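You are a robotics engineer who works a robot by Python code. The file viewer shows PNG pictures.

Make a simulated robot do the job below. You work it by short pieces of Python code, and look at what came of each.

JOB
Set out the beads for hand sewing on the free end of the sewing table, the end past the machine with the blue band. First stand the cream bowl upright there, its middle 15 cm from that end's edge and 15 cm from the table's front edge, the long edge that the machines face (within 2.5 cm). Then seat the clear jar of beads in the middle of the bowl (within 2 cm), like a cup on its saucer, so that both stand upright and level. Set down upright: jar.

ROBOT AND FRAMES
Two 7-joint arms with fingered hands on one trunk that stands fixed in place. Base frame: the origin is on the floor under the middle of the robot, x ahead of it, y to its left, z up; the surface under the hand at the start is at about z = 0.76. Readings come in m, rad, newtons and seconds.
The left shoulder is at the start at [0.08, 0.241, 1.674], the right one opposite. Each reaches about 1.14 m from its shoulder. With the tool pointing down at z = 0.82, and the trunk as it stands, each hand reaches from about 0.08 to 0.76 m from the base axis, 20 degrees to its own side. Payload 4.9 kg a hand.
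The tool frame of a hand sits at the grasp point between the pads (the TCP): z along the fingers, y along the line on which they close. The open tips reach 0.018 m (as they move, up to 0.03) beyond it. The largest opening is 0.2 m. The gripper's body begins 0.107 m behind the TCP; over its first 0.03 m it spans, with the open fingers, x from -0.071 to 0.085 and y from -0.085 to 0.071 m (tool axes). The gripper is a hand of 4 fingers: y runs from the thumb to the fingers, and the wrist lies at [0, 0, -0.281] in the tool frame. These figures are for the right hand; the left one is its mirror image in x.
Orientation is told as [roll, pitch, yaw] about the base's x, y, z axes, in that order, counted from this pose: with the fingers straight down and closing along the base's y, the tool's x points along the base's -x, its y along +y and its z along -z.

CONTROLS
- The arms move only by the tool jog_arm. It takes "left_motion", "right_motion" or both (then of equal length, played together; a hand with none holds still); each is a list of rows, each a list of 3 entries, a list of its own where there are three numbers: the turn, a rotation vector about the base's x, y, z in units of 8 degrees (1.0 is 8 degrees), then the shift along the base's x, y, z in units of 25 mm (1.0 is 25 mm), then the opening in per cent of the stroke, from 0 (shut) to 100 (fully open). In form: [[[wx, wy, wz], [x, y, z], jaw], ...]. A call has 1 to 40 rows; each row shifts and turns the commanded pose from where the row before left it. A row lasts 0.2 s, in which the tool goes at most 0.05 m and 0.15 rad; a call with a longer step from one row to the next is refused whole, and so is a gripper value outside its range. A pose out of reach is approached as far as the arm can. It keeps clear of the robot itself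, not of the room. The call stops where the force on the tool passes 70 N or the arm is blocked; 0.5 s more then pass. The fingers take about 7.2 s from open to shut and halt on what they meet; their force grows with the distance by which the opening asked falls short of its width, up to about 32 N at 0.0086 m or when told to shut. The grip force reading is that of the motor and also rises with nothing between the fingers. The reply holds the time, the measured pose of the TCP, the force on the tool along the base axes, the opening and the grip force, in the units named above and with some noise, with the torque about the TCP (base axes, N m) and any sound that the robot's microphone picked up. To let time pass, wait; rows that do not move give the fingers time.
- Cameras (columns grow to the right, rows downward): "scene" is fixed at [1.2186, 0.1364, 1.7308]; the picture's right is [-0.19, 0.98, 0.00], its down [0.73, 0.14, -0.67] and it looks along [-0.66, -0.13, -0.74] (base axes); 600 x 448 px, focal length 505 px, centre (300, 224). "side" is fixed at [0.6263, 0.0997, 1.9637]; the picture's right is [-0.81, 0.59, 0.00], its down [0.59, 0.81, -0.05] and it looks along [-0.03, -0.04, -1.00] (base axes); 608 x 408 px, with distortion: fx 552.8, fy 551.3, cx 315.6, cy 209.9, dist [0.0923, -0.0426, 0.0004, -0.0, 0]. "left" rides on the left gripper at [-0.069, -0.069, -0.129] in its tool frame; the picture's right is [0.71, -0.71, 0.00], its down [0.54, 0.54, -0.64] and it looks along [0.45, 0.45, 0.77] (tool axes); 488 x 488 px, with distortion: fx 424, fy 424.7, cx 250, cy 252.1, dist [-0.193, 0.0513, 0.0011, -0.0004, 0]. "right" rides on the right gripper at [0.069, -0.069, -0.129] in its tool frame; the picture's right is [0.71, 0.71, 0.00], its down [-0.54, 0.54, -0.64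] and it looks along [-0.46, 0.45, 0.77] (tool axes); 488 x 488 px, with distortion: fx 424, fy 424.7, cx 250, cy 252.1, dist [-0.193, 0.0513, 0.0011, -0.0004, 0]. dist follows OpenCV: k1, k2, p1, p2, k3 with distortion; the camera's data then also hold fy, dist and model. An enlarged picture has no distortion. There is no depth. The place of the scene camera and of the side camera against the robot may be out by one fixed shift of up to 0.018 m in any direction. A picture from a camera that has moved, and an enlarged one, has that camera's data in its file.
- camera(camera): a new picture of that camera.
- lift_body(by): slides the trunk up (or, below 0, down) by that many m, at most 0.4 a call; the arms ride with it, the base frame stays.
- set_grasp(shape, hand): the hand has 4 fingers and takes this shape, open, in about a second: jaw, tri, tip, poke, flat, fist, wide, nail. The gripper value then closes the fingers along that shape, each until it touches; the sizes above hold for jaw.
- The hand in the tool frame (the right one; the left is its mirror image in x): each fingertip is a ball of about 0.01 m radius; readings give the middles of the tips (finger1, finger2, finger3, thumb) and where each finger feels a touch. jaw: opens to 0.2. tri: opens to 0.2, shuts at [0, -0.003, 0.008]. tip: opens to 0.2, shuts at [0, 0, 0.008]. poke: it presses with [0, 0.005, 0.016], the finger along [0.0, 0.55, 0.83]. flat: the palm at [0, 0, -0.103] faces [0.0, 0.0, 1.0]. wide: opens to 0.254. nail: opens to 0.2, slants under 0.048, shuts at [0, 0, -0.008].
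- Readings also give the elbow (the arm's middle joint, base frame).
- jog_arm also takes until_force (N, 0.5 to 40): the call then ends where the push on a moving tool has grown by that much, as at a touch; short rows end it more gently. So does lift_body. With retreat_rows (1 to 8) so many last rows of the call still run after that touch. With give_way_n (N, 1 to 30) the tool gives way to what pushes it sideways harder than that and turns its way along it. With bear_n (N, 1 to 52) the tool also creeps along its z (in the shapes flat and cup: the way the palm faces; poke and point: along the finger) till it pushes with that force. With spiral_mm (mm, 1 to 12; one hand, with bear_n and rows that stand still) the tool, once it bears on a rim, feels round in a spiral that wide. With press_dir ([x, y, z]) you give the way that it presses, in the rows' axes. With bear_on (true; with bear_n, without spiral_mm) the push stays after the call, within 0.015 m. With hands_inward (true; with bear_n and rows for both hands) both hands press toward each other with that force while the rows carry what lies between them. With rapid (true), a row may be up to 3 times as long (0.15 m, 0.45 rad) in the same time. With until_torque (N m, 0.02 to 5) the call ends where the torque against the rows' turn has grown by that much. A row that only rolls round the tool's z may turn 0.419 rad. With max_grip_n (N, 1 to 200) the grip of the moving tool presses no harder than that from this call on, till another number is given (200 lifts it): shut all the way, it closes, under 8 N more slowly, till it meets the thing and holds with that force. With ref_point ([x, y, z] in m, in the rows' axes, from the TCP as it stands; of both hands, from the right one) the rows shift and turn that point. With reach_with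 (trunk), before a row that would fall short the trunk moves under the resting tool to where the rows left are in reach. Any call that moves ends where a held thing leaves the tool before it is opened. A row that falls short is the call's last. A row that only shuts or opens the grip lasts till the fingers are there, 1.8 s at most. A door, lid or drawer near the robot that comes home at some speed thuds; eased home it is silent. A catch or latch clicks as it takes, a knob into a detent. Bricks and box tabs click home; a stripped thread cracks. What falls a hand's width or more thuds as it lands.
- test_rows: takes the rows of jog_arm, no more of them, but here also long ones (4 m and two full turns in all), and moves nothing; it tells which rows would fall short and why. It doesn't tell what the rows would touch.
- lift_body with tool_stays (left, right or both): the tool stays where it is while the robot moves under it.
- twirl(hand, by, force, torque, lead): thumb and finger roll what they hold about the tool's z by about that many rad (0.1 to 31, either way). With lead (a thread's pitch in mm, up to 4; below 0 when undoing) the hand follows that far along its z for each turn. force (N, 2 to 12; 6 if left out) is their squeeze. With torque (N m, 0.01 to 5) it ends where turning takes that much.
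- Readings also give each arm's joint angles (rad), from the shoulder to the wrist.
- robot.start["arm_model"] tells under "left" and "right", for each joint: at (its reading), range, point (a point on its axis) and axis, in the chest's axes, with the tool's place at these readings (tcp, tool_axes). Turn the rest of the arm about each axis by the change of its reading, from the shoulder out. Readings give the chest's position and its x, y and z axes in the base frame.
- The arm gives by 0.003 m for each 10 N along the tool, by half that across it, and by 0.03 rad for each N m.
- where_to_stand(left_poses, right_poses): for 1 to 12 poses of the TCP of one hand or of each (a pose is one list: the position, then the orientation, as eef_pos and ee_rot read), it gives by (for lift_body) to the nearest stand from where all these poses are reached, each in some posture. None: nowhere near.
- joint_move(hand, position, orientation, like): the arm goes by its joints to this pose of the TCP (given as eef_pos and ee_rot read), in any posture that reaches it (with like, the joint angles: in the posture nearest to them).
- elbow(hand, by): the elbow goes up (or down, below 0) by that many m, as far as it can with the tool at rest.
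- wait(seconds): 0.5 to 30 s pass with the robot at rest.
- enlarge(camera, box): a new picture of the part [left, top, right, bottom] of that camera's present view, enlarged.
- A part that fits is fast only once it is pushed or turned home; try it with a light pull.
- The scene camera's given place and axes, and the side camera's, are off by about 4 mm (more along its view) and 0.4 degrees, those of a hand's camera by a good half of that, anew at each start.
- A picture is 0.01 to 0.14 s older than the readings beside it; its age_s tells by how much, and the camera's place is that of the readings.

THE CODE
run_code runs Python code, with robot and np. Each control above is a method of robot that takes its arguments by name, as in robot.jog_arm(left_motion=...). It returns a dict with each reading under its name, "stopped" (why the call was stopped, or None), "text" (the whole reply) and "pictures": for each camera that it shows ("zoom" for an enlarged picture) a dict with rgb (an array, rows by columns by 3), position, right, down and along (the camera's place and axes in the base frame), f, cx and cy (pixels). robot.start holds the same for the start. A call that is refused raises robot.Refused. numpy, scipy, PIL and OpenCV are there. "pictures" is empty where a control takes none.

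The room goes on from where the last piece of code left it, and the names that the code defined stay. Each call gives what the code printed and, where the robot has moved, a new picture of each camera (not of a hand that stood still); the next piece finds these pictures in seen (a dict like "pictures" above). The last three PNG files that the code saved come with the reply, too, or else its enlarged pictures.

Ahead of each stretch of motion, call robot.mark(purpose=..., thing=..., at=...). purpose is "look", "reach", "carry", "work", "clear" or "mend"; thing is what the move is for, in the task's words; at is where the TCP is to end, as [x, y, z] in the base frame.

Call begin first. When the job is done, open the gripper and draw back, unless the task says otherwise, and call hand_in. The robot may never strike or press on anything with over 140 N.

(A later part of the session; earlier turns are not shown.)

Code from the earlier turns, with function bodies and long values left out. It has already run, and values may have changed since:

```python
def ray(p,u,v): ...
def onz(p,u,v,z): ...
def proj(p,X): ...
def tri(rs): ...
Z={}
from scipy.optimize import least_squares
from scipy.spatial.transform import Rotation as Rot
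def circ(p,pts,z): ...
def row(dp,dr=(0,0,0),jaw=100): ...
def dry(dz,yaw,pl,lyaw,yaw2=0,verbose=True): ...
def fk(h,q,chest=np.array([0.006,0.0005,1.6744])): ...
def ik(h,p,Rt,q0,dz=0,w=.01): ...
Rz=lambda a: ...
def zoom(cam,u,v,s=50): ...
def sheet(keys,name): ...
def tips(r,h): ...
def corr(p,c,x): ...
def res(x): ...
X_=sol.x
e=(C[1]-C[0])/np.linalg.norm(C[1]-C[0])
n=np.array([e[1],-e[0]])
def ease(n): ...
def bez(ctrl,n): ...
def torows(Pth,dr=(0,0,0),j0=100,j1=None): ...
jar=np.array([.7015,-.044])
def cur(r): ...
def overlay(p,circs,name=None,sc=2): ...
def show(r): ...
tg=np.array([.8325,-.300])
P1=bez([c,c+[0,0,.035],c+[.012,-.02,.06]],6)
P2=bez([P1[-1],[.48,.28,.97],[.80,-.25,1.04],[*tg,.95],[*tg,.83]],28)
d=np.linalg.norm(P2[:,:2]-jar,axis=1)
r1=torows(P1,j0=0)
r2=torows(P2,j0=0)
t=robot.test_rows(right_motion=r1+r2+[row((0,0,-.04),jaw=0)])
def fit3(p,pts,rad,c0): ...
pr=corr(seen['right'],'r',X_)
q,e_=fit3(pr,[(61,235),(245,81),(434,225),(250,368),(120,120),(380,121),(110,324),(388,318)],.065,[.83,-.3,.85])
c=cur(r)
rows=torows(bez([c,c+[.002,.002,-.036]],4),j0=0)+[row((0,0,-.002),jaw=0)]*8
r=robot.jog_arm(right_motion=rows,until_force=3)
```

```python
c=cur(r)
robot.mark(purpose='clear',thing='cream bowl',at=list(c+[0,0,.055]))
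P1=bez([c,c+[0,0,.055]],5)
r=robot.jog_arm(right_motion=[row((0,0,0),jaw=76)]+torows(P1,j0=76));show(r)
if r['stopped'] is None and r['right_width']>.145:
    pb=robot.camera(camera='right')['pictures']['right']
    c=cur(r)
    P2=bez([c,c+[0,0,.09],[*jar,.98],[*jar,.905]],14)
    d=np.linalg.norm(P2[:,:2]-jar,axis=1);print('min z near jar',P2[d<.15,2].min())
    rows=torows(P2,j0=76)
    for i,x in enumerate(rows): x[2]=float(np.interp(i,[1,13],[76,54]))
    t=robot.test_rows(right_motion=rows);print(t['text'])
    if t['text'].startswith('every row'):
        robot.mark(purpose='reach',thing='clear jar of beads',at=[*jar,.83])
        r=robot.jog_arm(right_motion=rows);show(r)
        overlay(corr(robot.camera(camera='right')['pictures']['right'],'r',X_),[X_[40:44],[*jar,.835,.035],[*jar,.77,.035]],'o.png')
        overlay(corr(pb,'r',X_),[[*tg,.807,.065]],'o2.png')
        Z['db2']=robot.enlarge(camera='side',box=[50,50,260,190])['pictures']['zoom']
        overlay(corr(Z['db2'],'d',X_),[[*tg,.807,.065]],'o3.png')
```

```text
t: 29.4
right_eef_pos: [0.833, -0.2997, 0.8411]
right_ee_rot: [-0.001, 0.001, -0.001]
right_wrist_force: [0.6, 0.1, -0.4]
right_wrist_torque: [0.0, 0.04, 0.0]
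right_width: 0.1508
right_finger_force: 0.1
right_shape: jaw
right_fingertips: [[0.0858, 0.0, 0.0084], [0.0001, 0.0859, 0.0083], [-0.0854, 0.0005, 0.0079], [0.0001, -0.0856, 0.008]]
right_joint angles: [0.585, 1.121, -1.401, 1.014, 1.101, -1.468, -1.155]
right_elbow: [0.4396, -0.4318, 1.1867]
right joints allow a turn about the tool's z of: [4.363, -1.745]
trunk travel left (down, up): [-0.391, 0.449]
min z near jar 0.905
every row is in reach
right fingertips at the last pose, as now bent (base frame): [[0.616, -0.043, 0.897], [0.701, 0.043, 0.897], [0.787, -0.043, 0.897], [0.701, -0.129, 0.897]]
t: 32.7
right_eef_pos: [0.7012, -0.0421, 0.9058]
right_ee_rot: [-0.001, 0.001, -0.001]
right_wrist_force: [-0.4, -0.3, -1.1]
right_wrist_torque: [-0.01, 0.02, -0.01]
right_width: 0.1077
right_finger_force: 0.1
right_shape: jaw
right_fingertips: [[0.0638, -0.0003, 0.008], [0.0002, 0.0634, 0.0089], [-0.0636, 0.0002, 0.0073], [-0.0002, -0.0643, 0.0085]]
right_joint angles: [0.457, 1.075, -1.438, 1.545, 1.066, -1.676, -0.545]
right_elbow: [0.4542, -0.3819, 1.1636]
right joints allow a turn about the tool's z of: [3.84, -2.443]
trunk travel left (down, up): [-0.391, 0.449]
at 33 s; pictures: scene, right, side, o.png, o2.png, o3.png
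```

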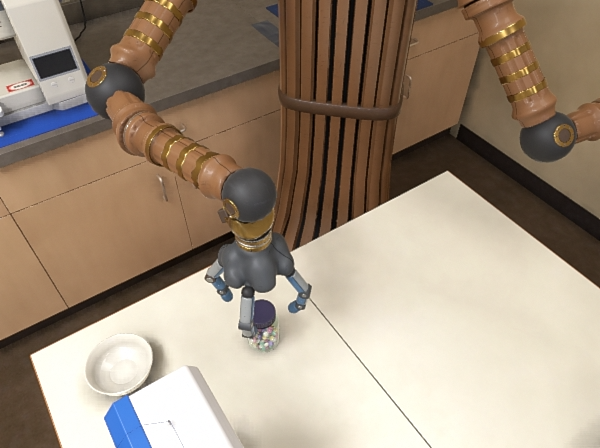

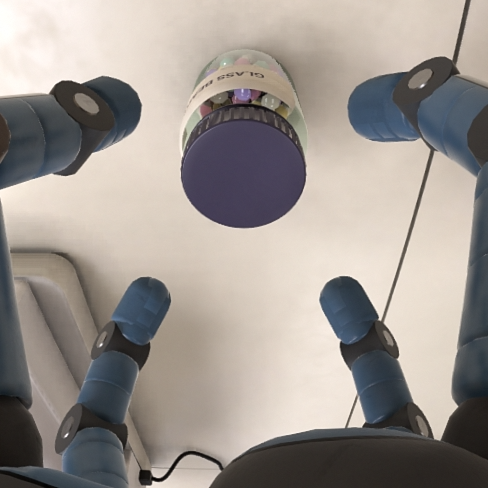

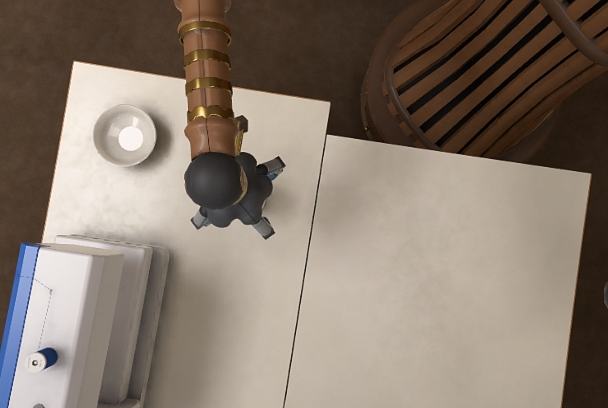

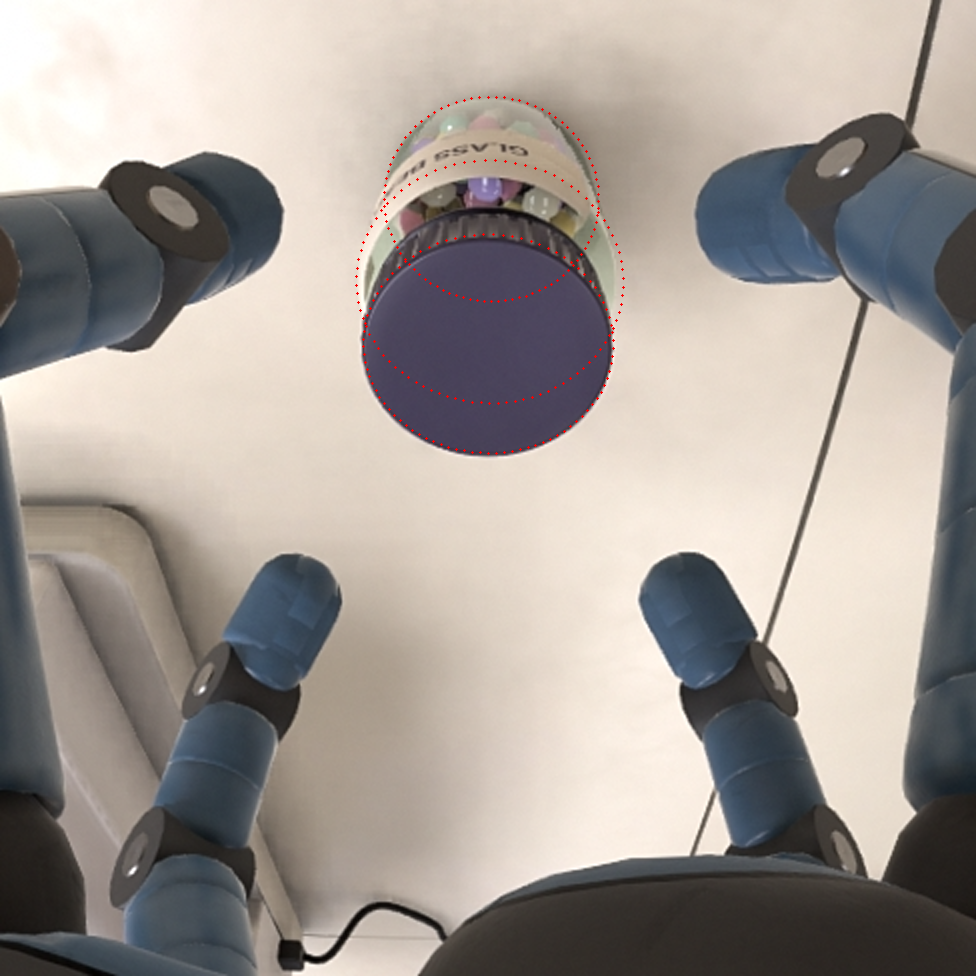

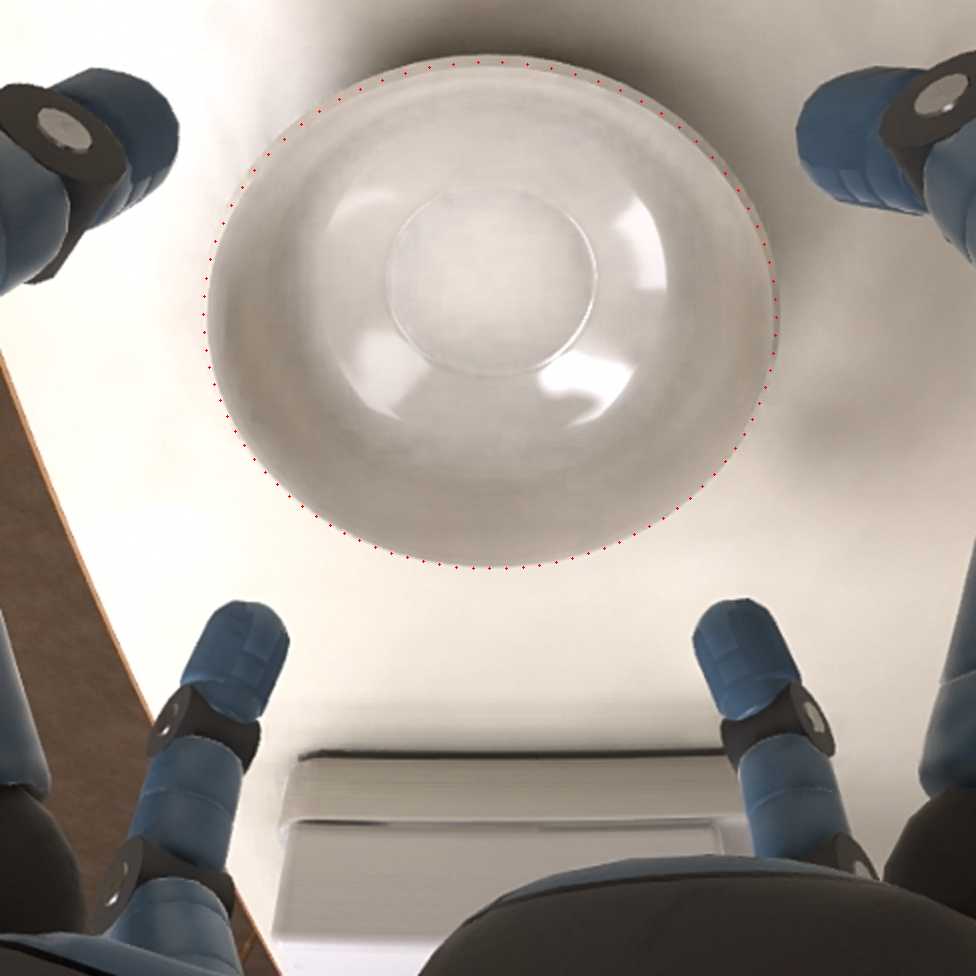

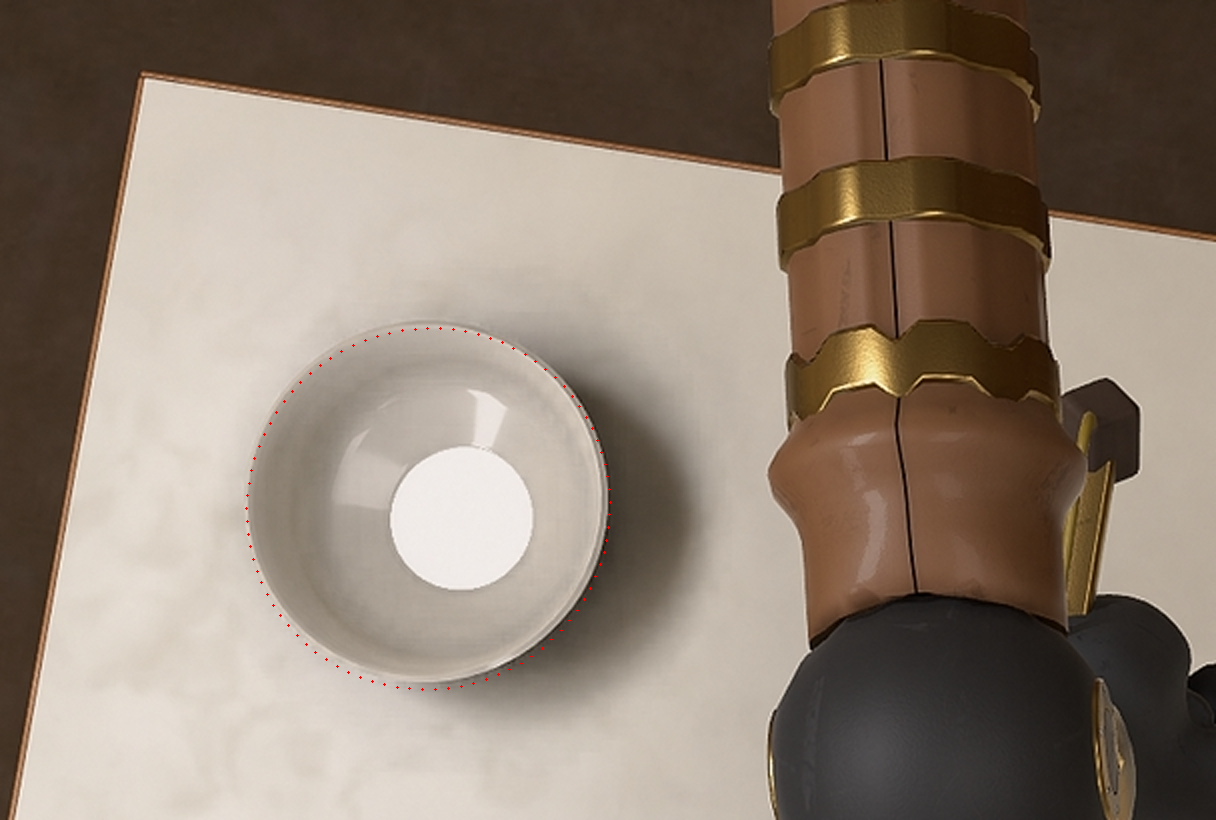

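```python
bq=circ(corr(pb,'r',X_),[(103.5,158),(247,27),(390,158),(245,284)],.8075);print(bq)
g=np.array([*jar,.826])
rows=torows(bez([cur(r),g],7),j0=54,j1=44)+[row((0,0,0),jaw=0)]*2
r=robot.jog_arm(right_motion=rows,max_grip_n=18);show(r)
```

```text
(array([ 0.8311, -0.3   ,  0.0651]), np.float64(0.0004940353124096575))
t: 36.3
right_eef_pos: [0.7014, -0.0457, 0.8257]
right_ee_rot: [-0.001, 0.001, -0.001]
right_wrist_force: [0.2, -0.4, 0.1]
right_mean force: [0.2, -0.09, 0.24]
right_wrist_torque: [0.03, -0.03, -0.01]
right_width: 0.0594
right_finger_force: 18.2
right_shape: jaw
right_fingertips: [[0.0398, -0.0002, 0.0077], [0.0017, 0.0419, 0.0085], [-0.039, -0.0002, 0.008], [-0.0001, -0.0382, 0.0082]]
right_touch: [[0.0338, -0.0009, 0.007], [0.0014, 0.0352, 0.0077], [-0.0317, 0.0006, 0.008], [-0.0004, -0.031, 0.0083]]
right_joint angles: [0.452, 1.002, -1.501, 1.447, 0.997, -1.56, -0.593]
right_elbow: [0.4401, -0.3682, 1.1348]
right joints allow a turn about the tool's z of: [4.014, -2.443]
trunk travel left (down, up): [-0.391, 0.449]
at 36 s; pictures: scene, right, side
```

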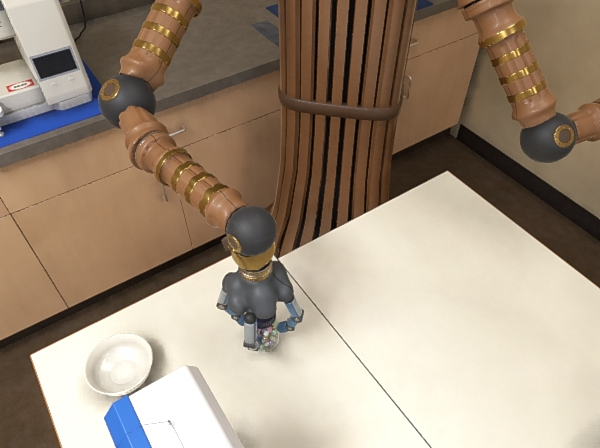

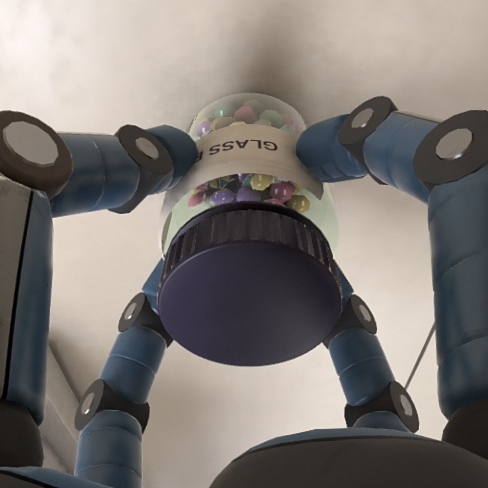

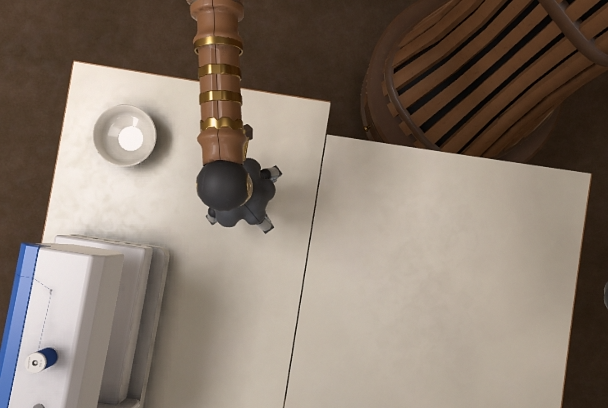

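```python
pj0=seen['right'];c=cur(r);bc=np.array([.8312,-.3005]);goal=bc+[.001,-.002]
P2=bez([c,c+[0,0,.12],[*goal,.98],[*goal,.87]],18)
d=np.linalg.norm(P2[:,:2]-bc,axis=1);m=P2[(d<.11)&(d>.018),2].min();print(m,P2[:,2].max())
rows=torows(P2,j0=0)
t=robot.test_rows(right_motion=rows);print(t['text'])
if t['text'].startswith('every row') and m>.893:
    robot.mark(purpose='carry',thing='clear jar of beads',at=[*goal,.833])
    r=robot.jog_arm(right_motion=rows);show(r)
    pj1=robot.camera(camera='right')['pictures']['right'];dzz=cur(r)[2]-c[2]
    cs=[[*bc,.8674+dzz,.0289],[*bc,.77+dzz,.034],[*bc,.8075,.065]]
    overlay(corr(pj1,'r',X_),cs,'o.png')
    overlay(corr(robot.enlarge(camera='scene',box=[50,290,190,400])['pictures']['zoom'],'s',X_),cs,'o2.png')
```

```text
0.9189805181703673 0.9365174338140461
every row is in reach
right fingertips at the last pose, as now bent (base frame): [[0.792, -0.301, 0.861], [0.831, -0.26, 0.861], [0.871, -0.301, 0.861], [0.832, -0.339, 0.861]]
t: 40.2
right_eef_pos: [0.8334, -0.302, 0.87]
right_ee_rot: [-0.001, 0.003, -0.001]
right_wrist_force: [-0.2, 0.2, -1.3]
right_wrist_torque: [-0.05, 0.01, 0.02]
right_width: 0.0594
right_finger_force: 18.5
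right_shape: jaw
right_fingertips: [[0.0405, 0.0001, 0.0068], [-0.0001, 0.0411, 0.0087], [-0.039, -0.0002, 0.008], [-0.0001, -0.0382, 0.0082]]
right_touch: [[0.0331, -0.0001, 0.0077], [-0.0003, 0.0344, 0.008], [-0.0331, -0.0002, 0.008], [-0.0003, -0.0305, 0.0079]]
right_joint angles: [0.607, 1.154, -1.405, 1.065, 1.127, -1.504, -1.134]
right_elbow: [0.4427, -0.4408, 1.1981]
right joints allow a turn about the tool's z of: [4.363, -1.92]
trunk travel left (down, up): [-0.391, 0.449]
at 40 s; pictures: scene, right, side, o.png, o2.png
```

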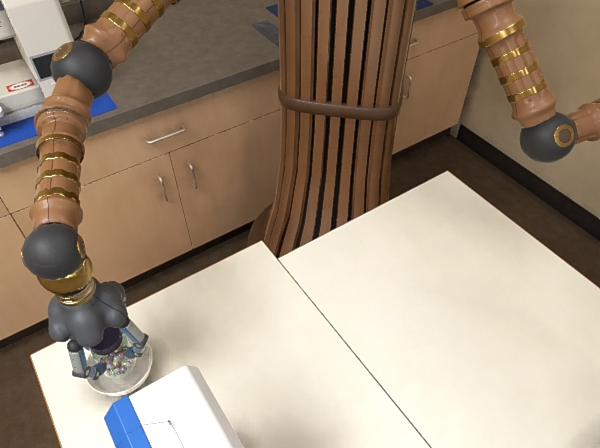

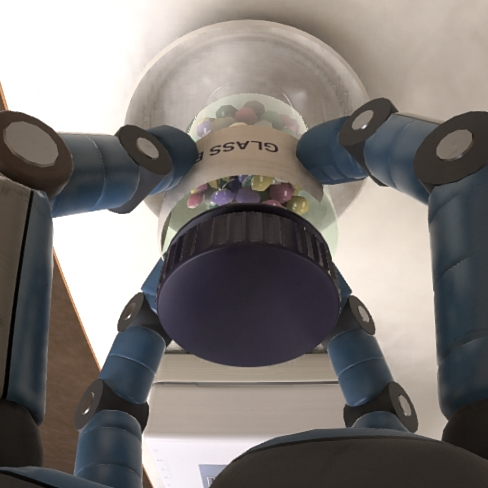

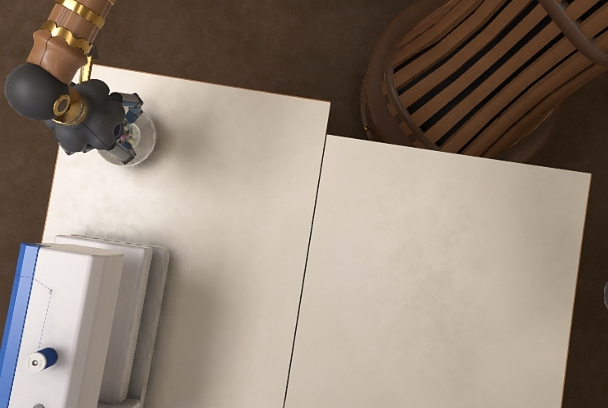

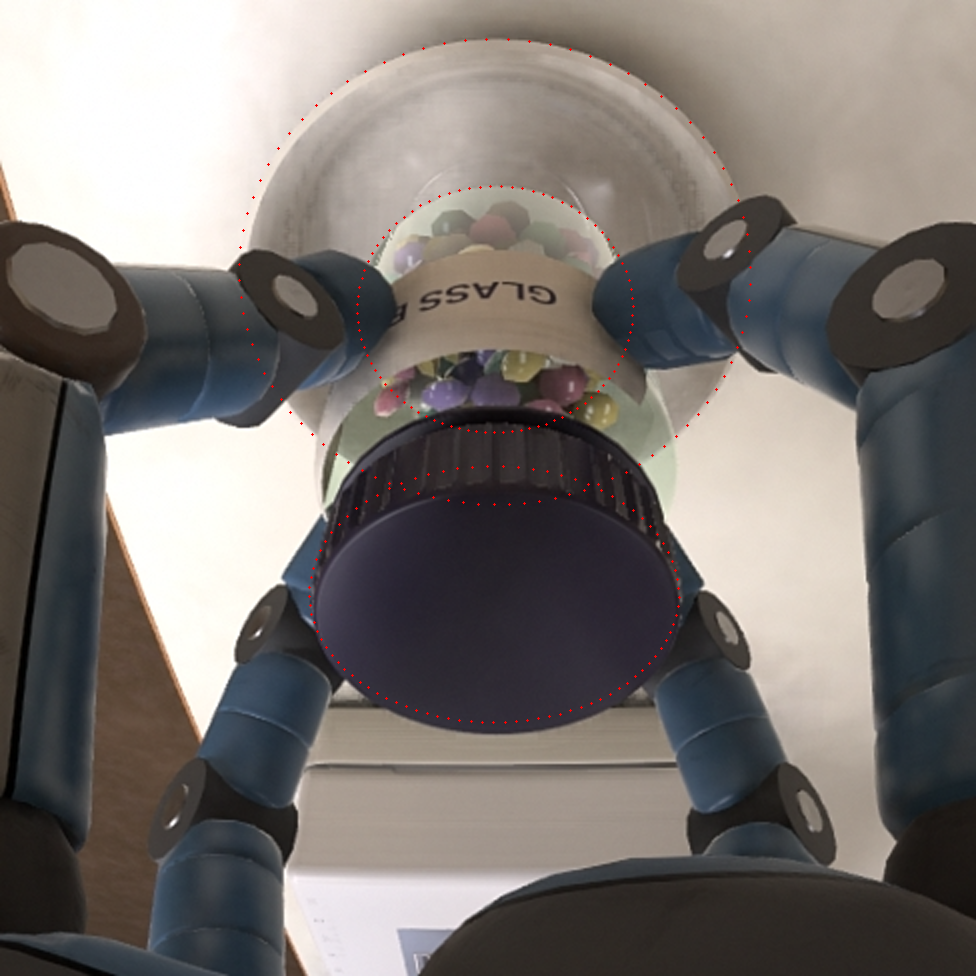

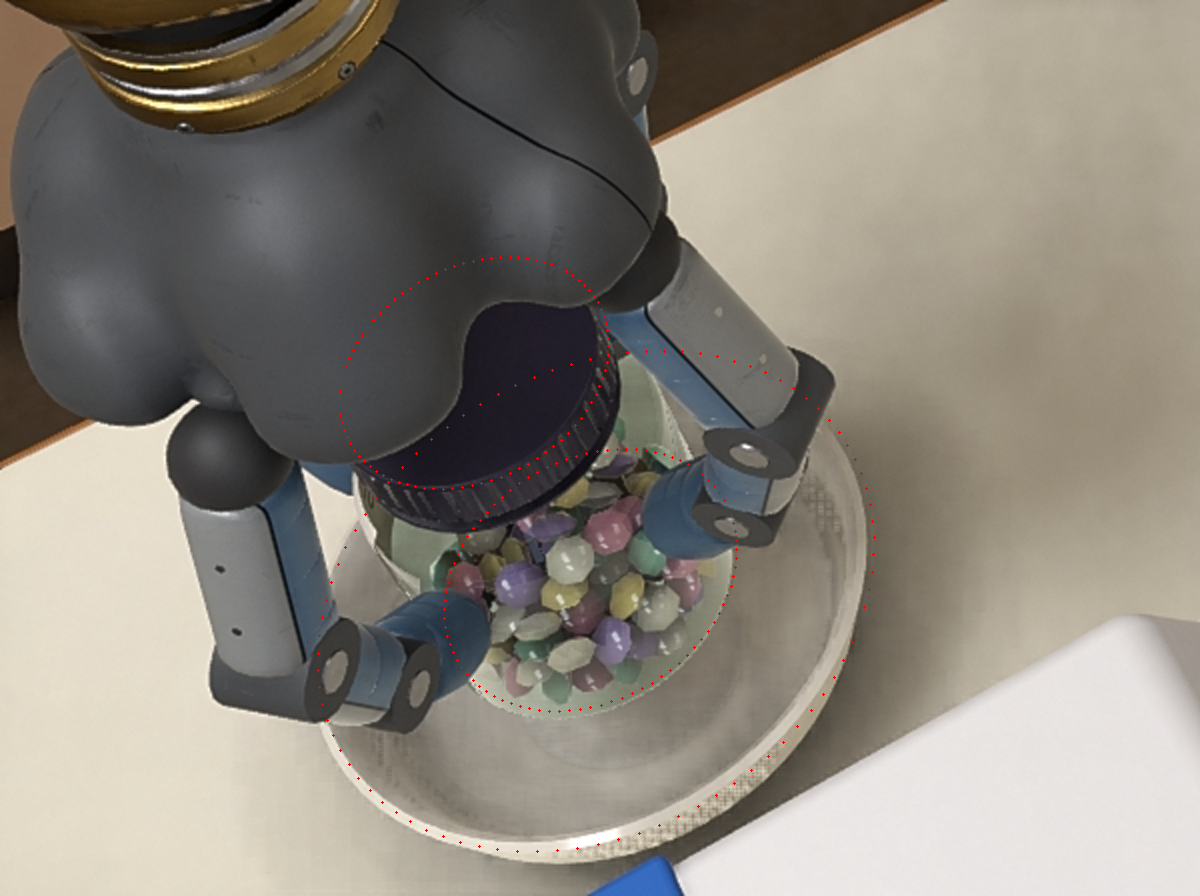

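```python
c=cur(r)
rows=torows(bez([c,c+[-.0015,.0003,-.029]],4),j0=0)+[row((0,0,-.002),jaw=0)]*8
r=robot.jog_arm(right_motion=rows,until_force=3);show(r)
```

```text
t: 43.2
right_eef_pos: [0.8306, -0.3004, 0.8324]
right_ee_rot: [-0.001, 0.001, -0.001]
right_wrist_force: [-0.1, -0.7, -0.3]
right_wrist_torque: [0.0, -0.02, -0.05]
right_width: 0.0594
right_finger_force: 18.3
right_shape: jaw
right_fingertips: [[0.0405, 0.0001, 0.0068], [-0.0001, 0.0411, 0.0087], [-0.039, -0.0002, 0.008], [-0.0006, -0.0363, 0.0079]]
right_touch: [[0.0335, -0.0002, 0.0073], [0.0002, 0.0349, 0.008], [-0.0331, 0.001, 0.0079], [0.0, -0.0312, 0.0086]]
right_joint angles: [0.588, 1.114, -1.41, 1.009, 1.1, -1.456, -1.161]
right_elbow: [0.4393, -0.4307, 1.1837]
right joints allow a turn about the tool's z of: [4.363, -1.745]
trunk travel left (down, up): [-0.391, 0.449]
stopped in row 11 (right hand): the force on the tool changed by as much as was asked; the commanded pose now lies on the row's line, as far along as the tool got
at 43 s; pictures: scene, right, side
```

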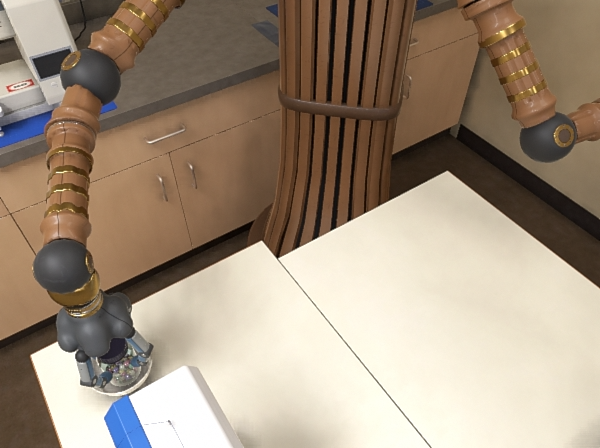

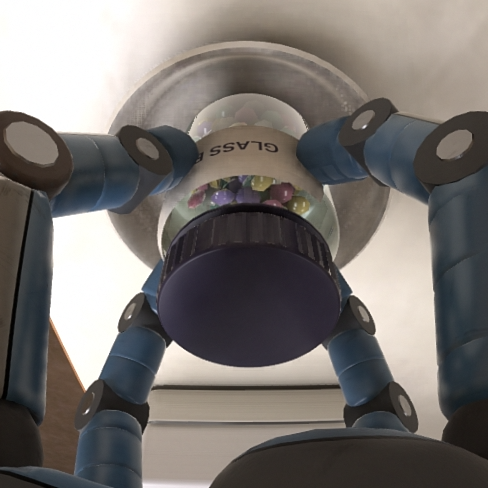

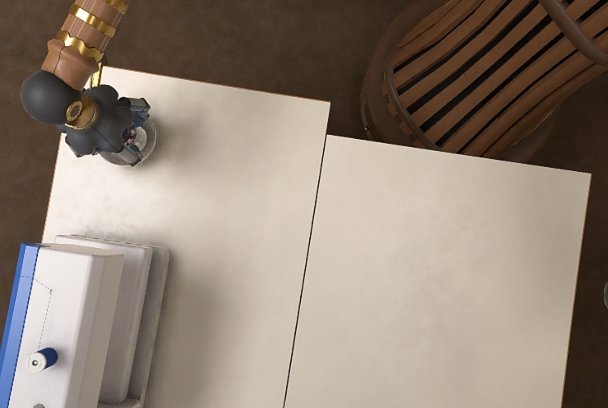

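```python
c=cur(r);end=np.array([.66,-.16,.99])
P1=bez([c,c+[0,0,.1],c+[0,0,.14],c+[0,0,.16],end],16)
d=np.linalg.norm(P1[:,:2]-c[:2],axis=1);print(d[P1[:,2]<.905].max())
rows=torows(P1,j0=58,j1=100)
t=robot.test_rows(right_motion=rows);print(t['text'])
if t['text'].startswith('every row'):
    robot.mark(purpose='clear',thing='clear jar of beads',at=list(end))
    r=robot.jog_arm(right_motion=[row((0,0,0),jaw=52)]+rows);show(r)
    cs=[[*bc,.874,.0289],[*bc,.8075,.065]]
    Z['df']=robot.enlarge(camera='side',box=[45,52,225,175])['pictures']['zoom']
    Z['sf']=robot.enlarge(camera='scene',box=[50,295,190,405])['pictures']['zoom']
    overlay(corr(Z['df'],'d',X_),cs,'o.png');overlay(corr(Z['sf'],'s',X_),cs,'o2.png')
```

```text
0.00036116792065432233
every row is in reach
right fingertips at the last pose, as now bent (base frame): [[0.621, -0.161, 0.982], [0.661, -0.12, 0.981], [0.7, -0.161, 0.981], [0.661, -0.198, 0.981]]
t: 48.7
right_eef_pos: [0.6605, -0.1608, 0.9897]
right_ee_rot: [-0.001, 0.001, -0.001]
right_wrist_force: [0.4, 0.4, 0.5]
right_wrist_torque: [0.0, -0.04, 0.0]
right_width: 0.1999
right_finger_force: 0.0
right_shape: jaw
right_fingertips: [[0.1101, 0.0003, 0.0092], [0.0002, 0.1101, 0.0079], [-0.11, 0.0001, 0.0082], [-0.0009, -0.11, 0.0083]]
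right_joint angles: [0.745, 1.227, -1.503, 1.827, 1.251, -1.717, -0.524]
right_elbow: [0.4197, -0.4977, 1.2268]
right joints allow a turn about the tool's z of: [3.665, -2.443]
trunk travel left (down, up): [-0.391, 0.449]
at 49 s; pictures: scene, right, side, o.png, o2.png
```

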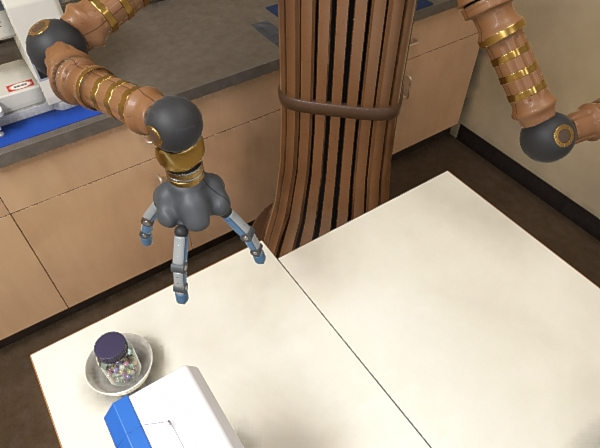

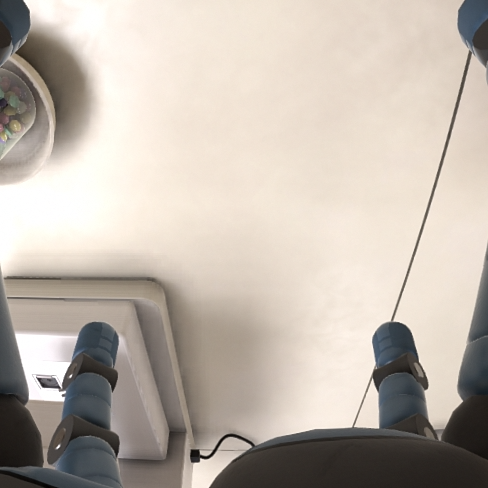

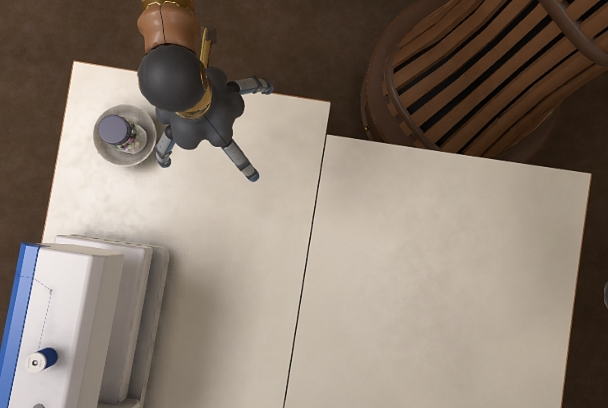

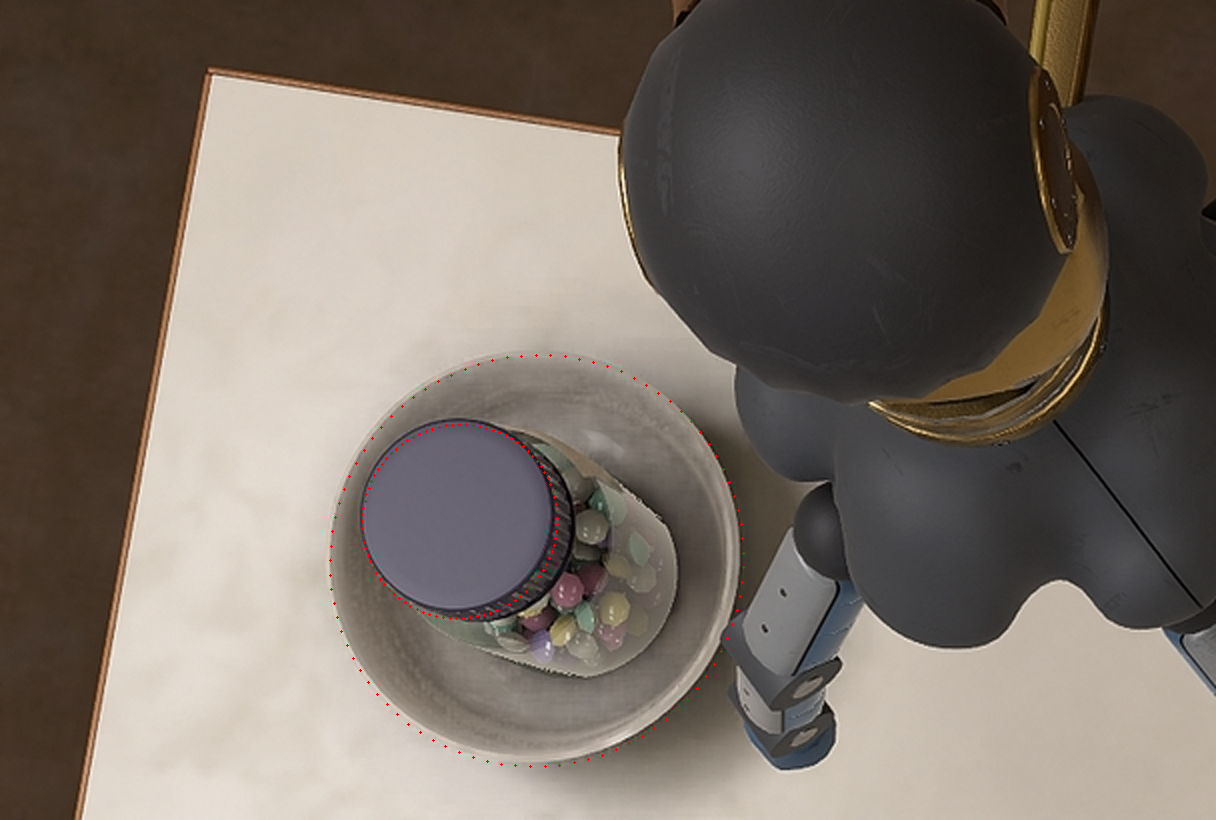

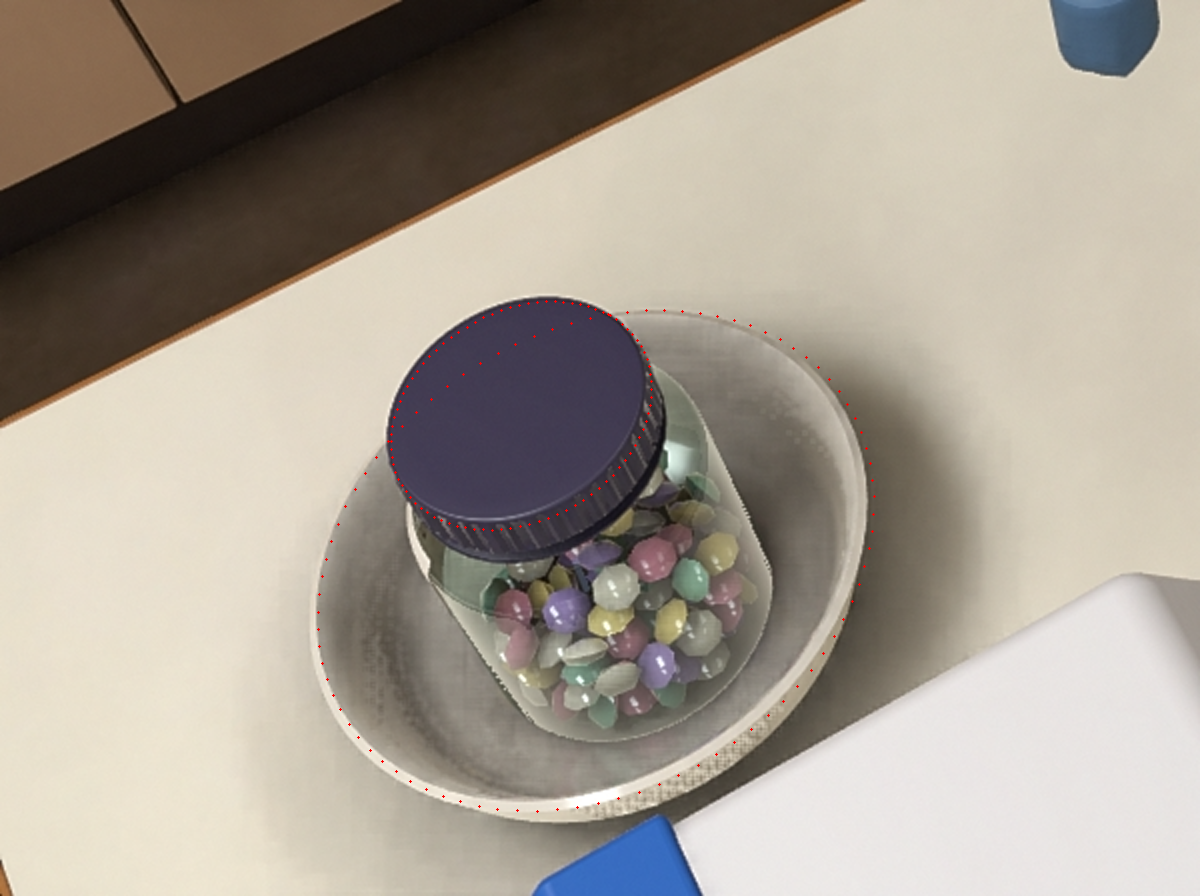

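```python
p=corr(Z['df'],'d',X_);h=lambda L_:[(u/2,v/2) for u,v in L_]
b=circ(p,h([(330,560),(540,349),(740,550),(535,761)]),.8075)[0];j=circ(p,h([(361,516),(460,418),(555,512),(457,613)]),.874)[0]
k=onz(p,104,34.5,.761)[:2]
print('from front',(b[:2]-k)@e,'from end',(b[:2]-k)@n,'lid off bowl middle',np.linalg.norm(j[:2]-b[:2]))
```

```text
from front 0.15029332033810505 from end 0.14755465389536251 lid off bowl middle 5.565505771038017e-05
at 49 s; pictures: none, as the robot has not moved
```

Request:
hand_in()

```text
Handed in.
```

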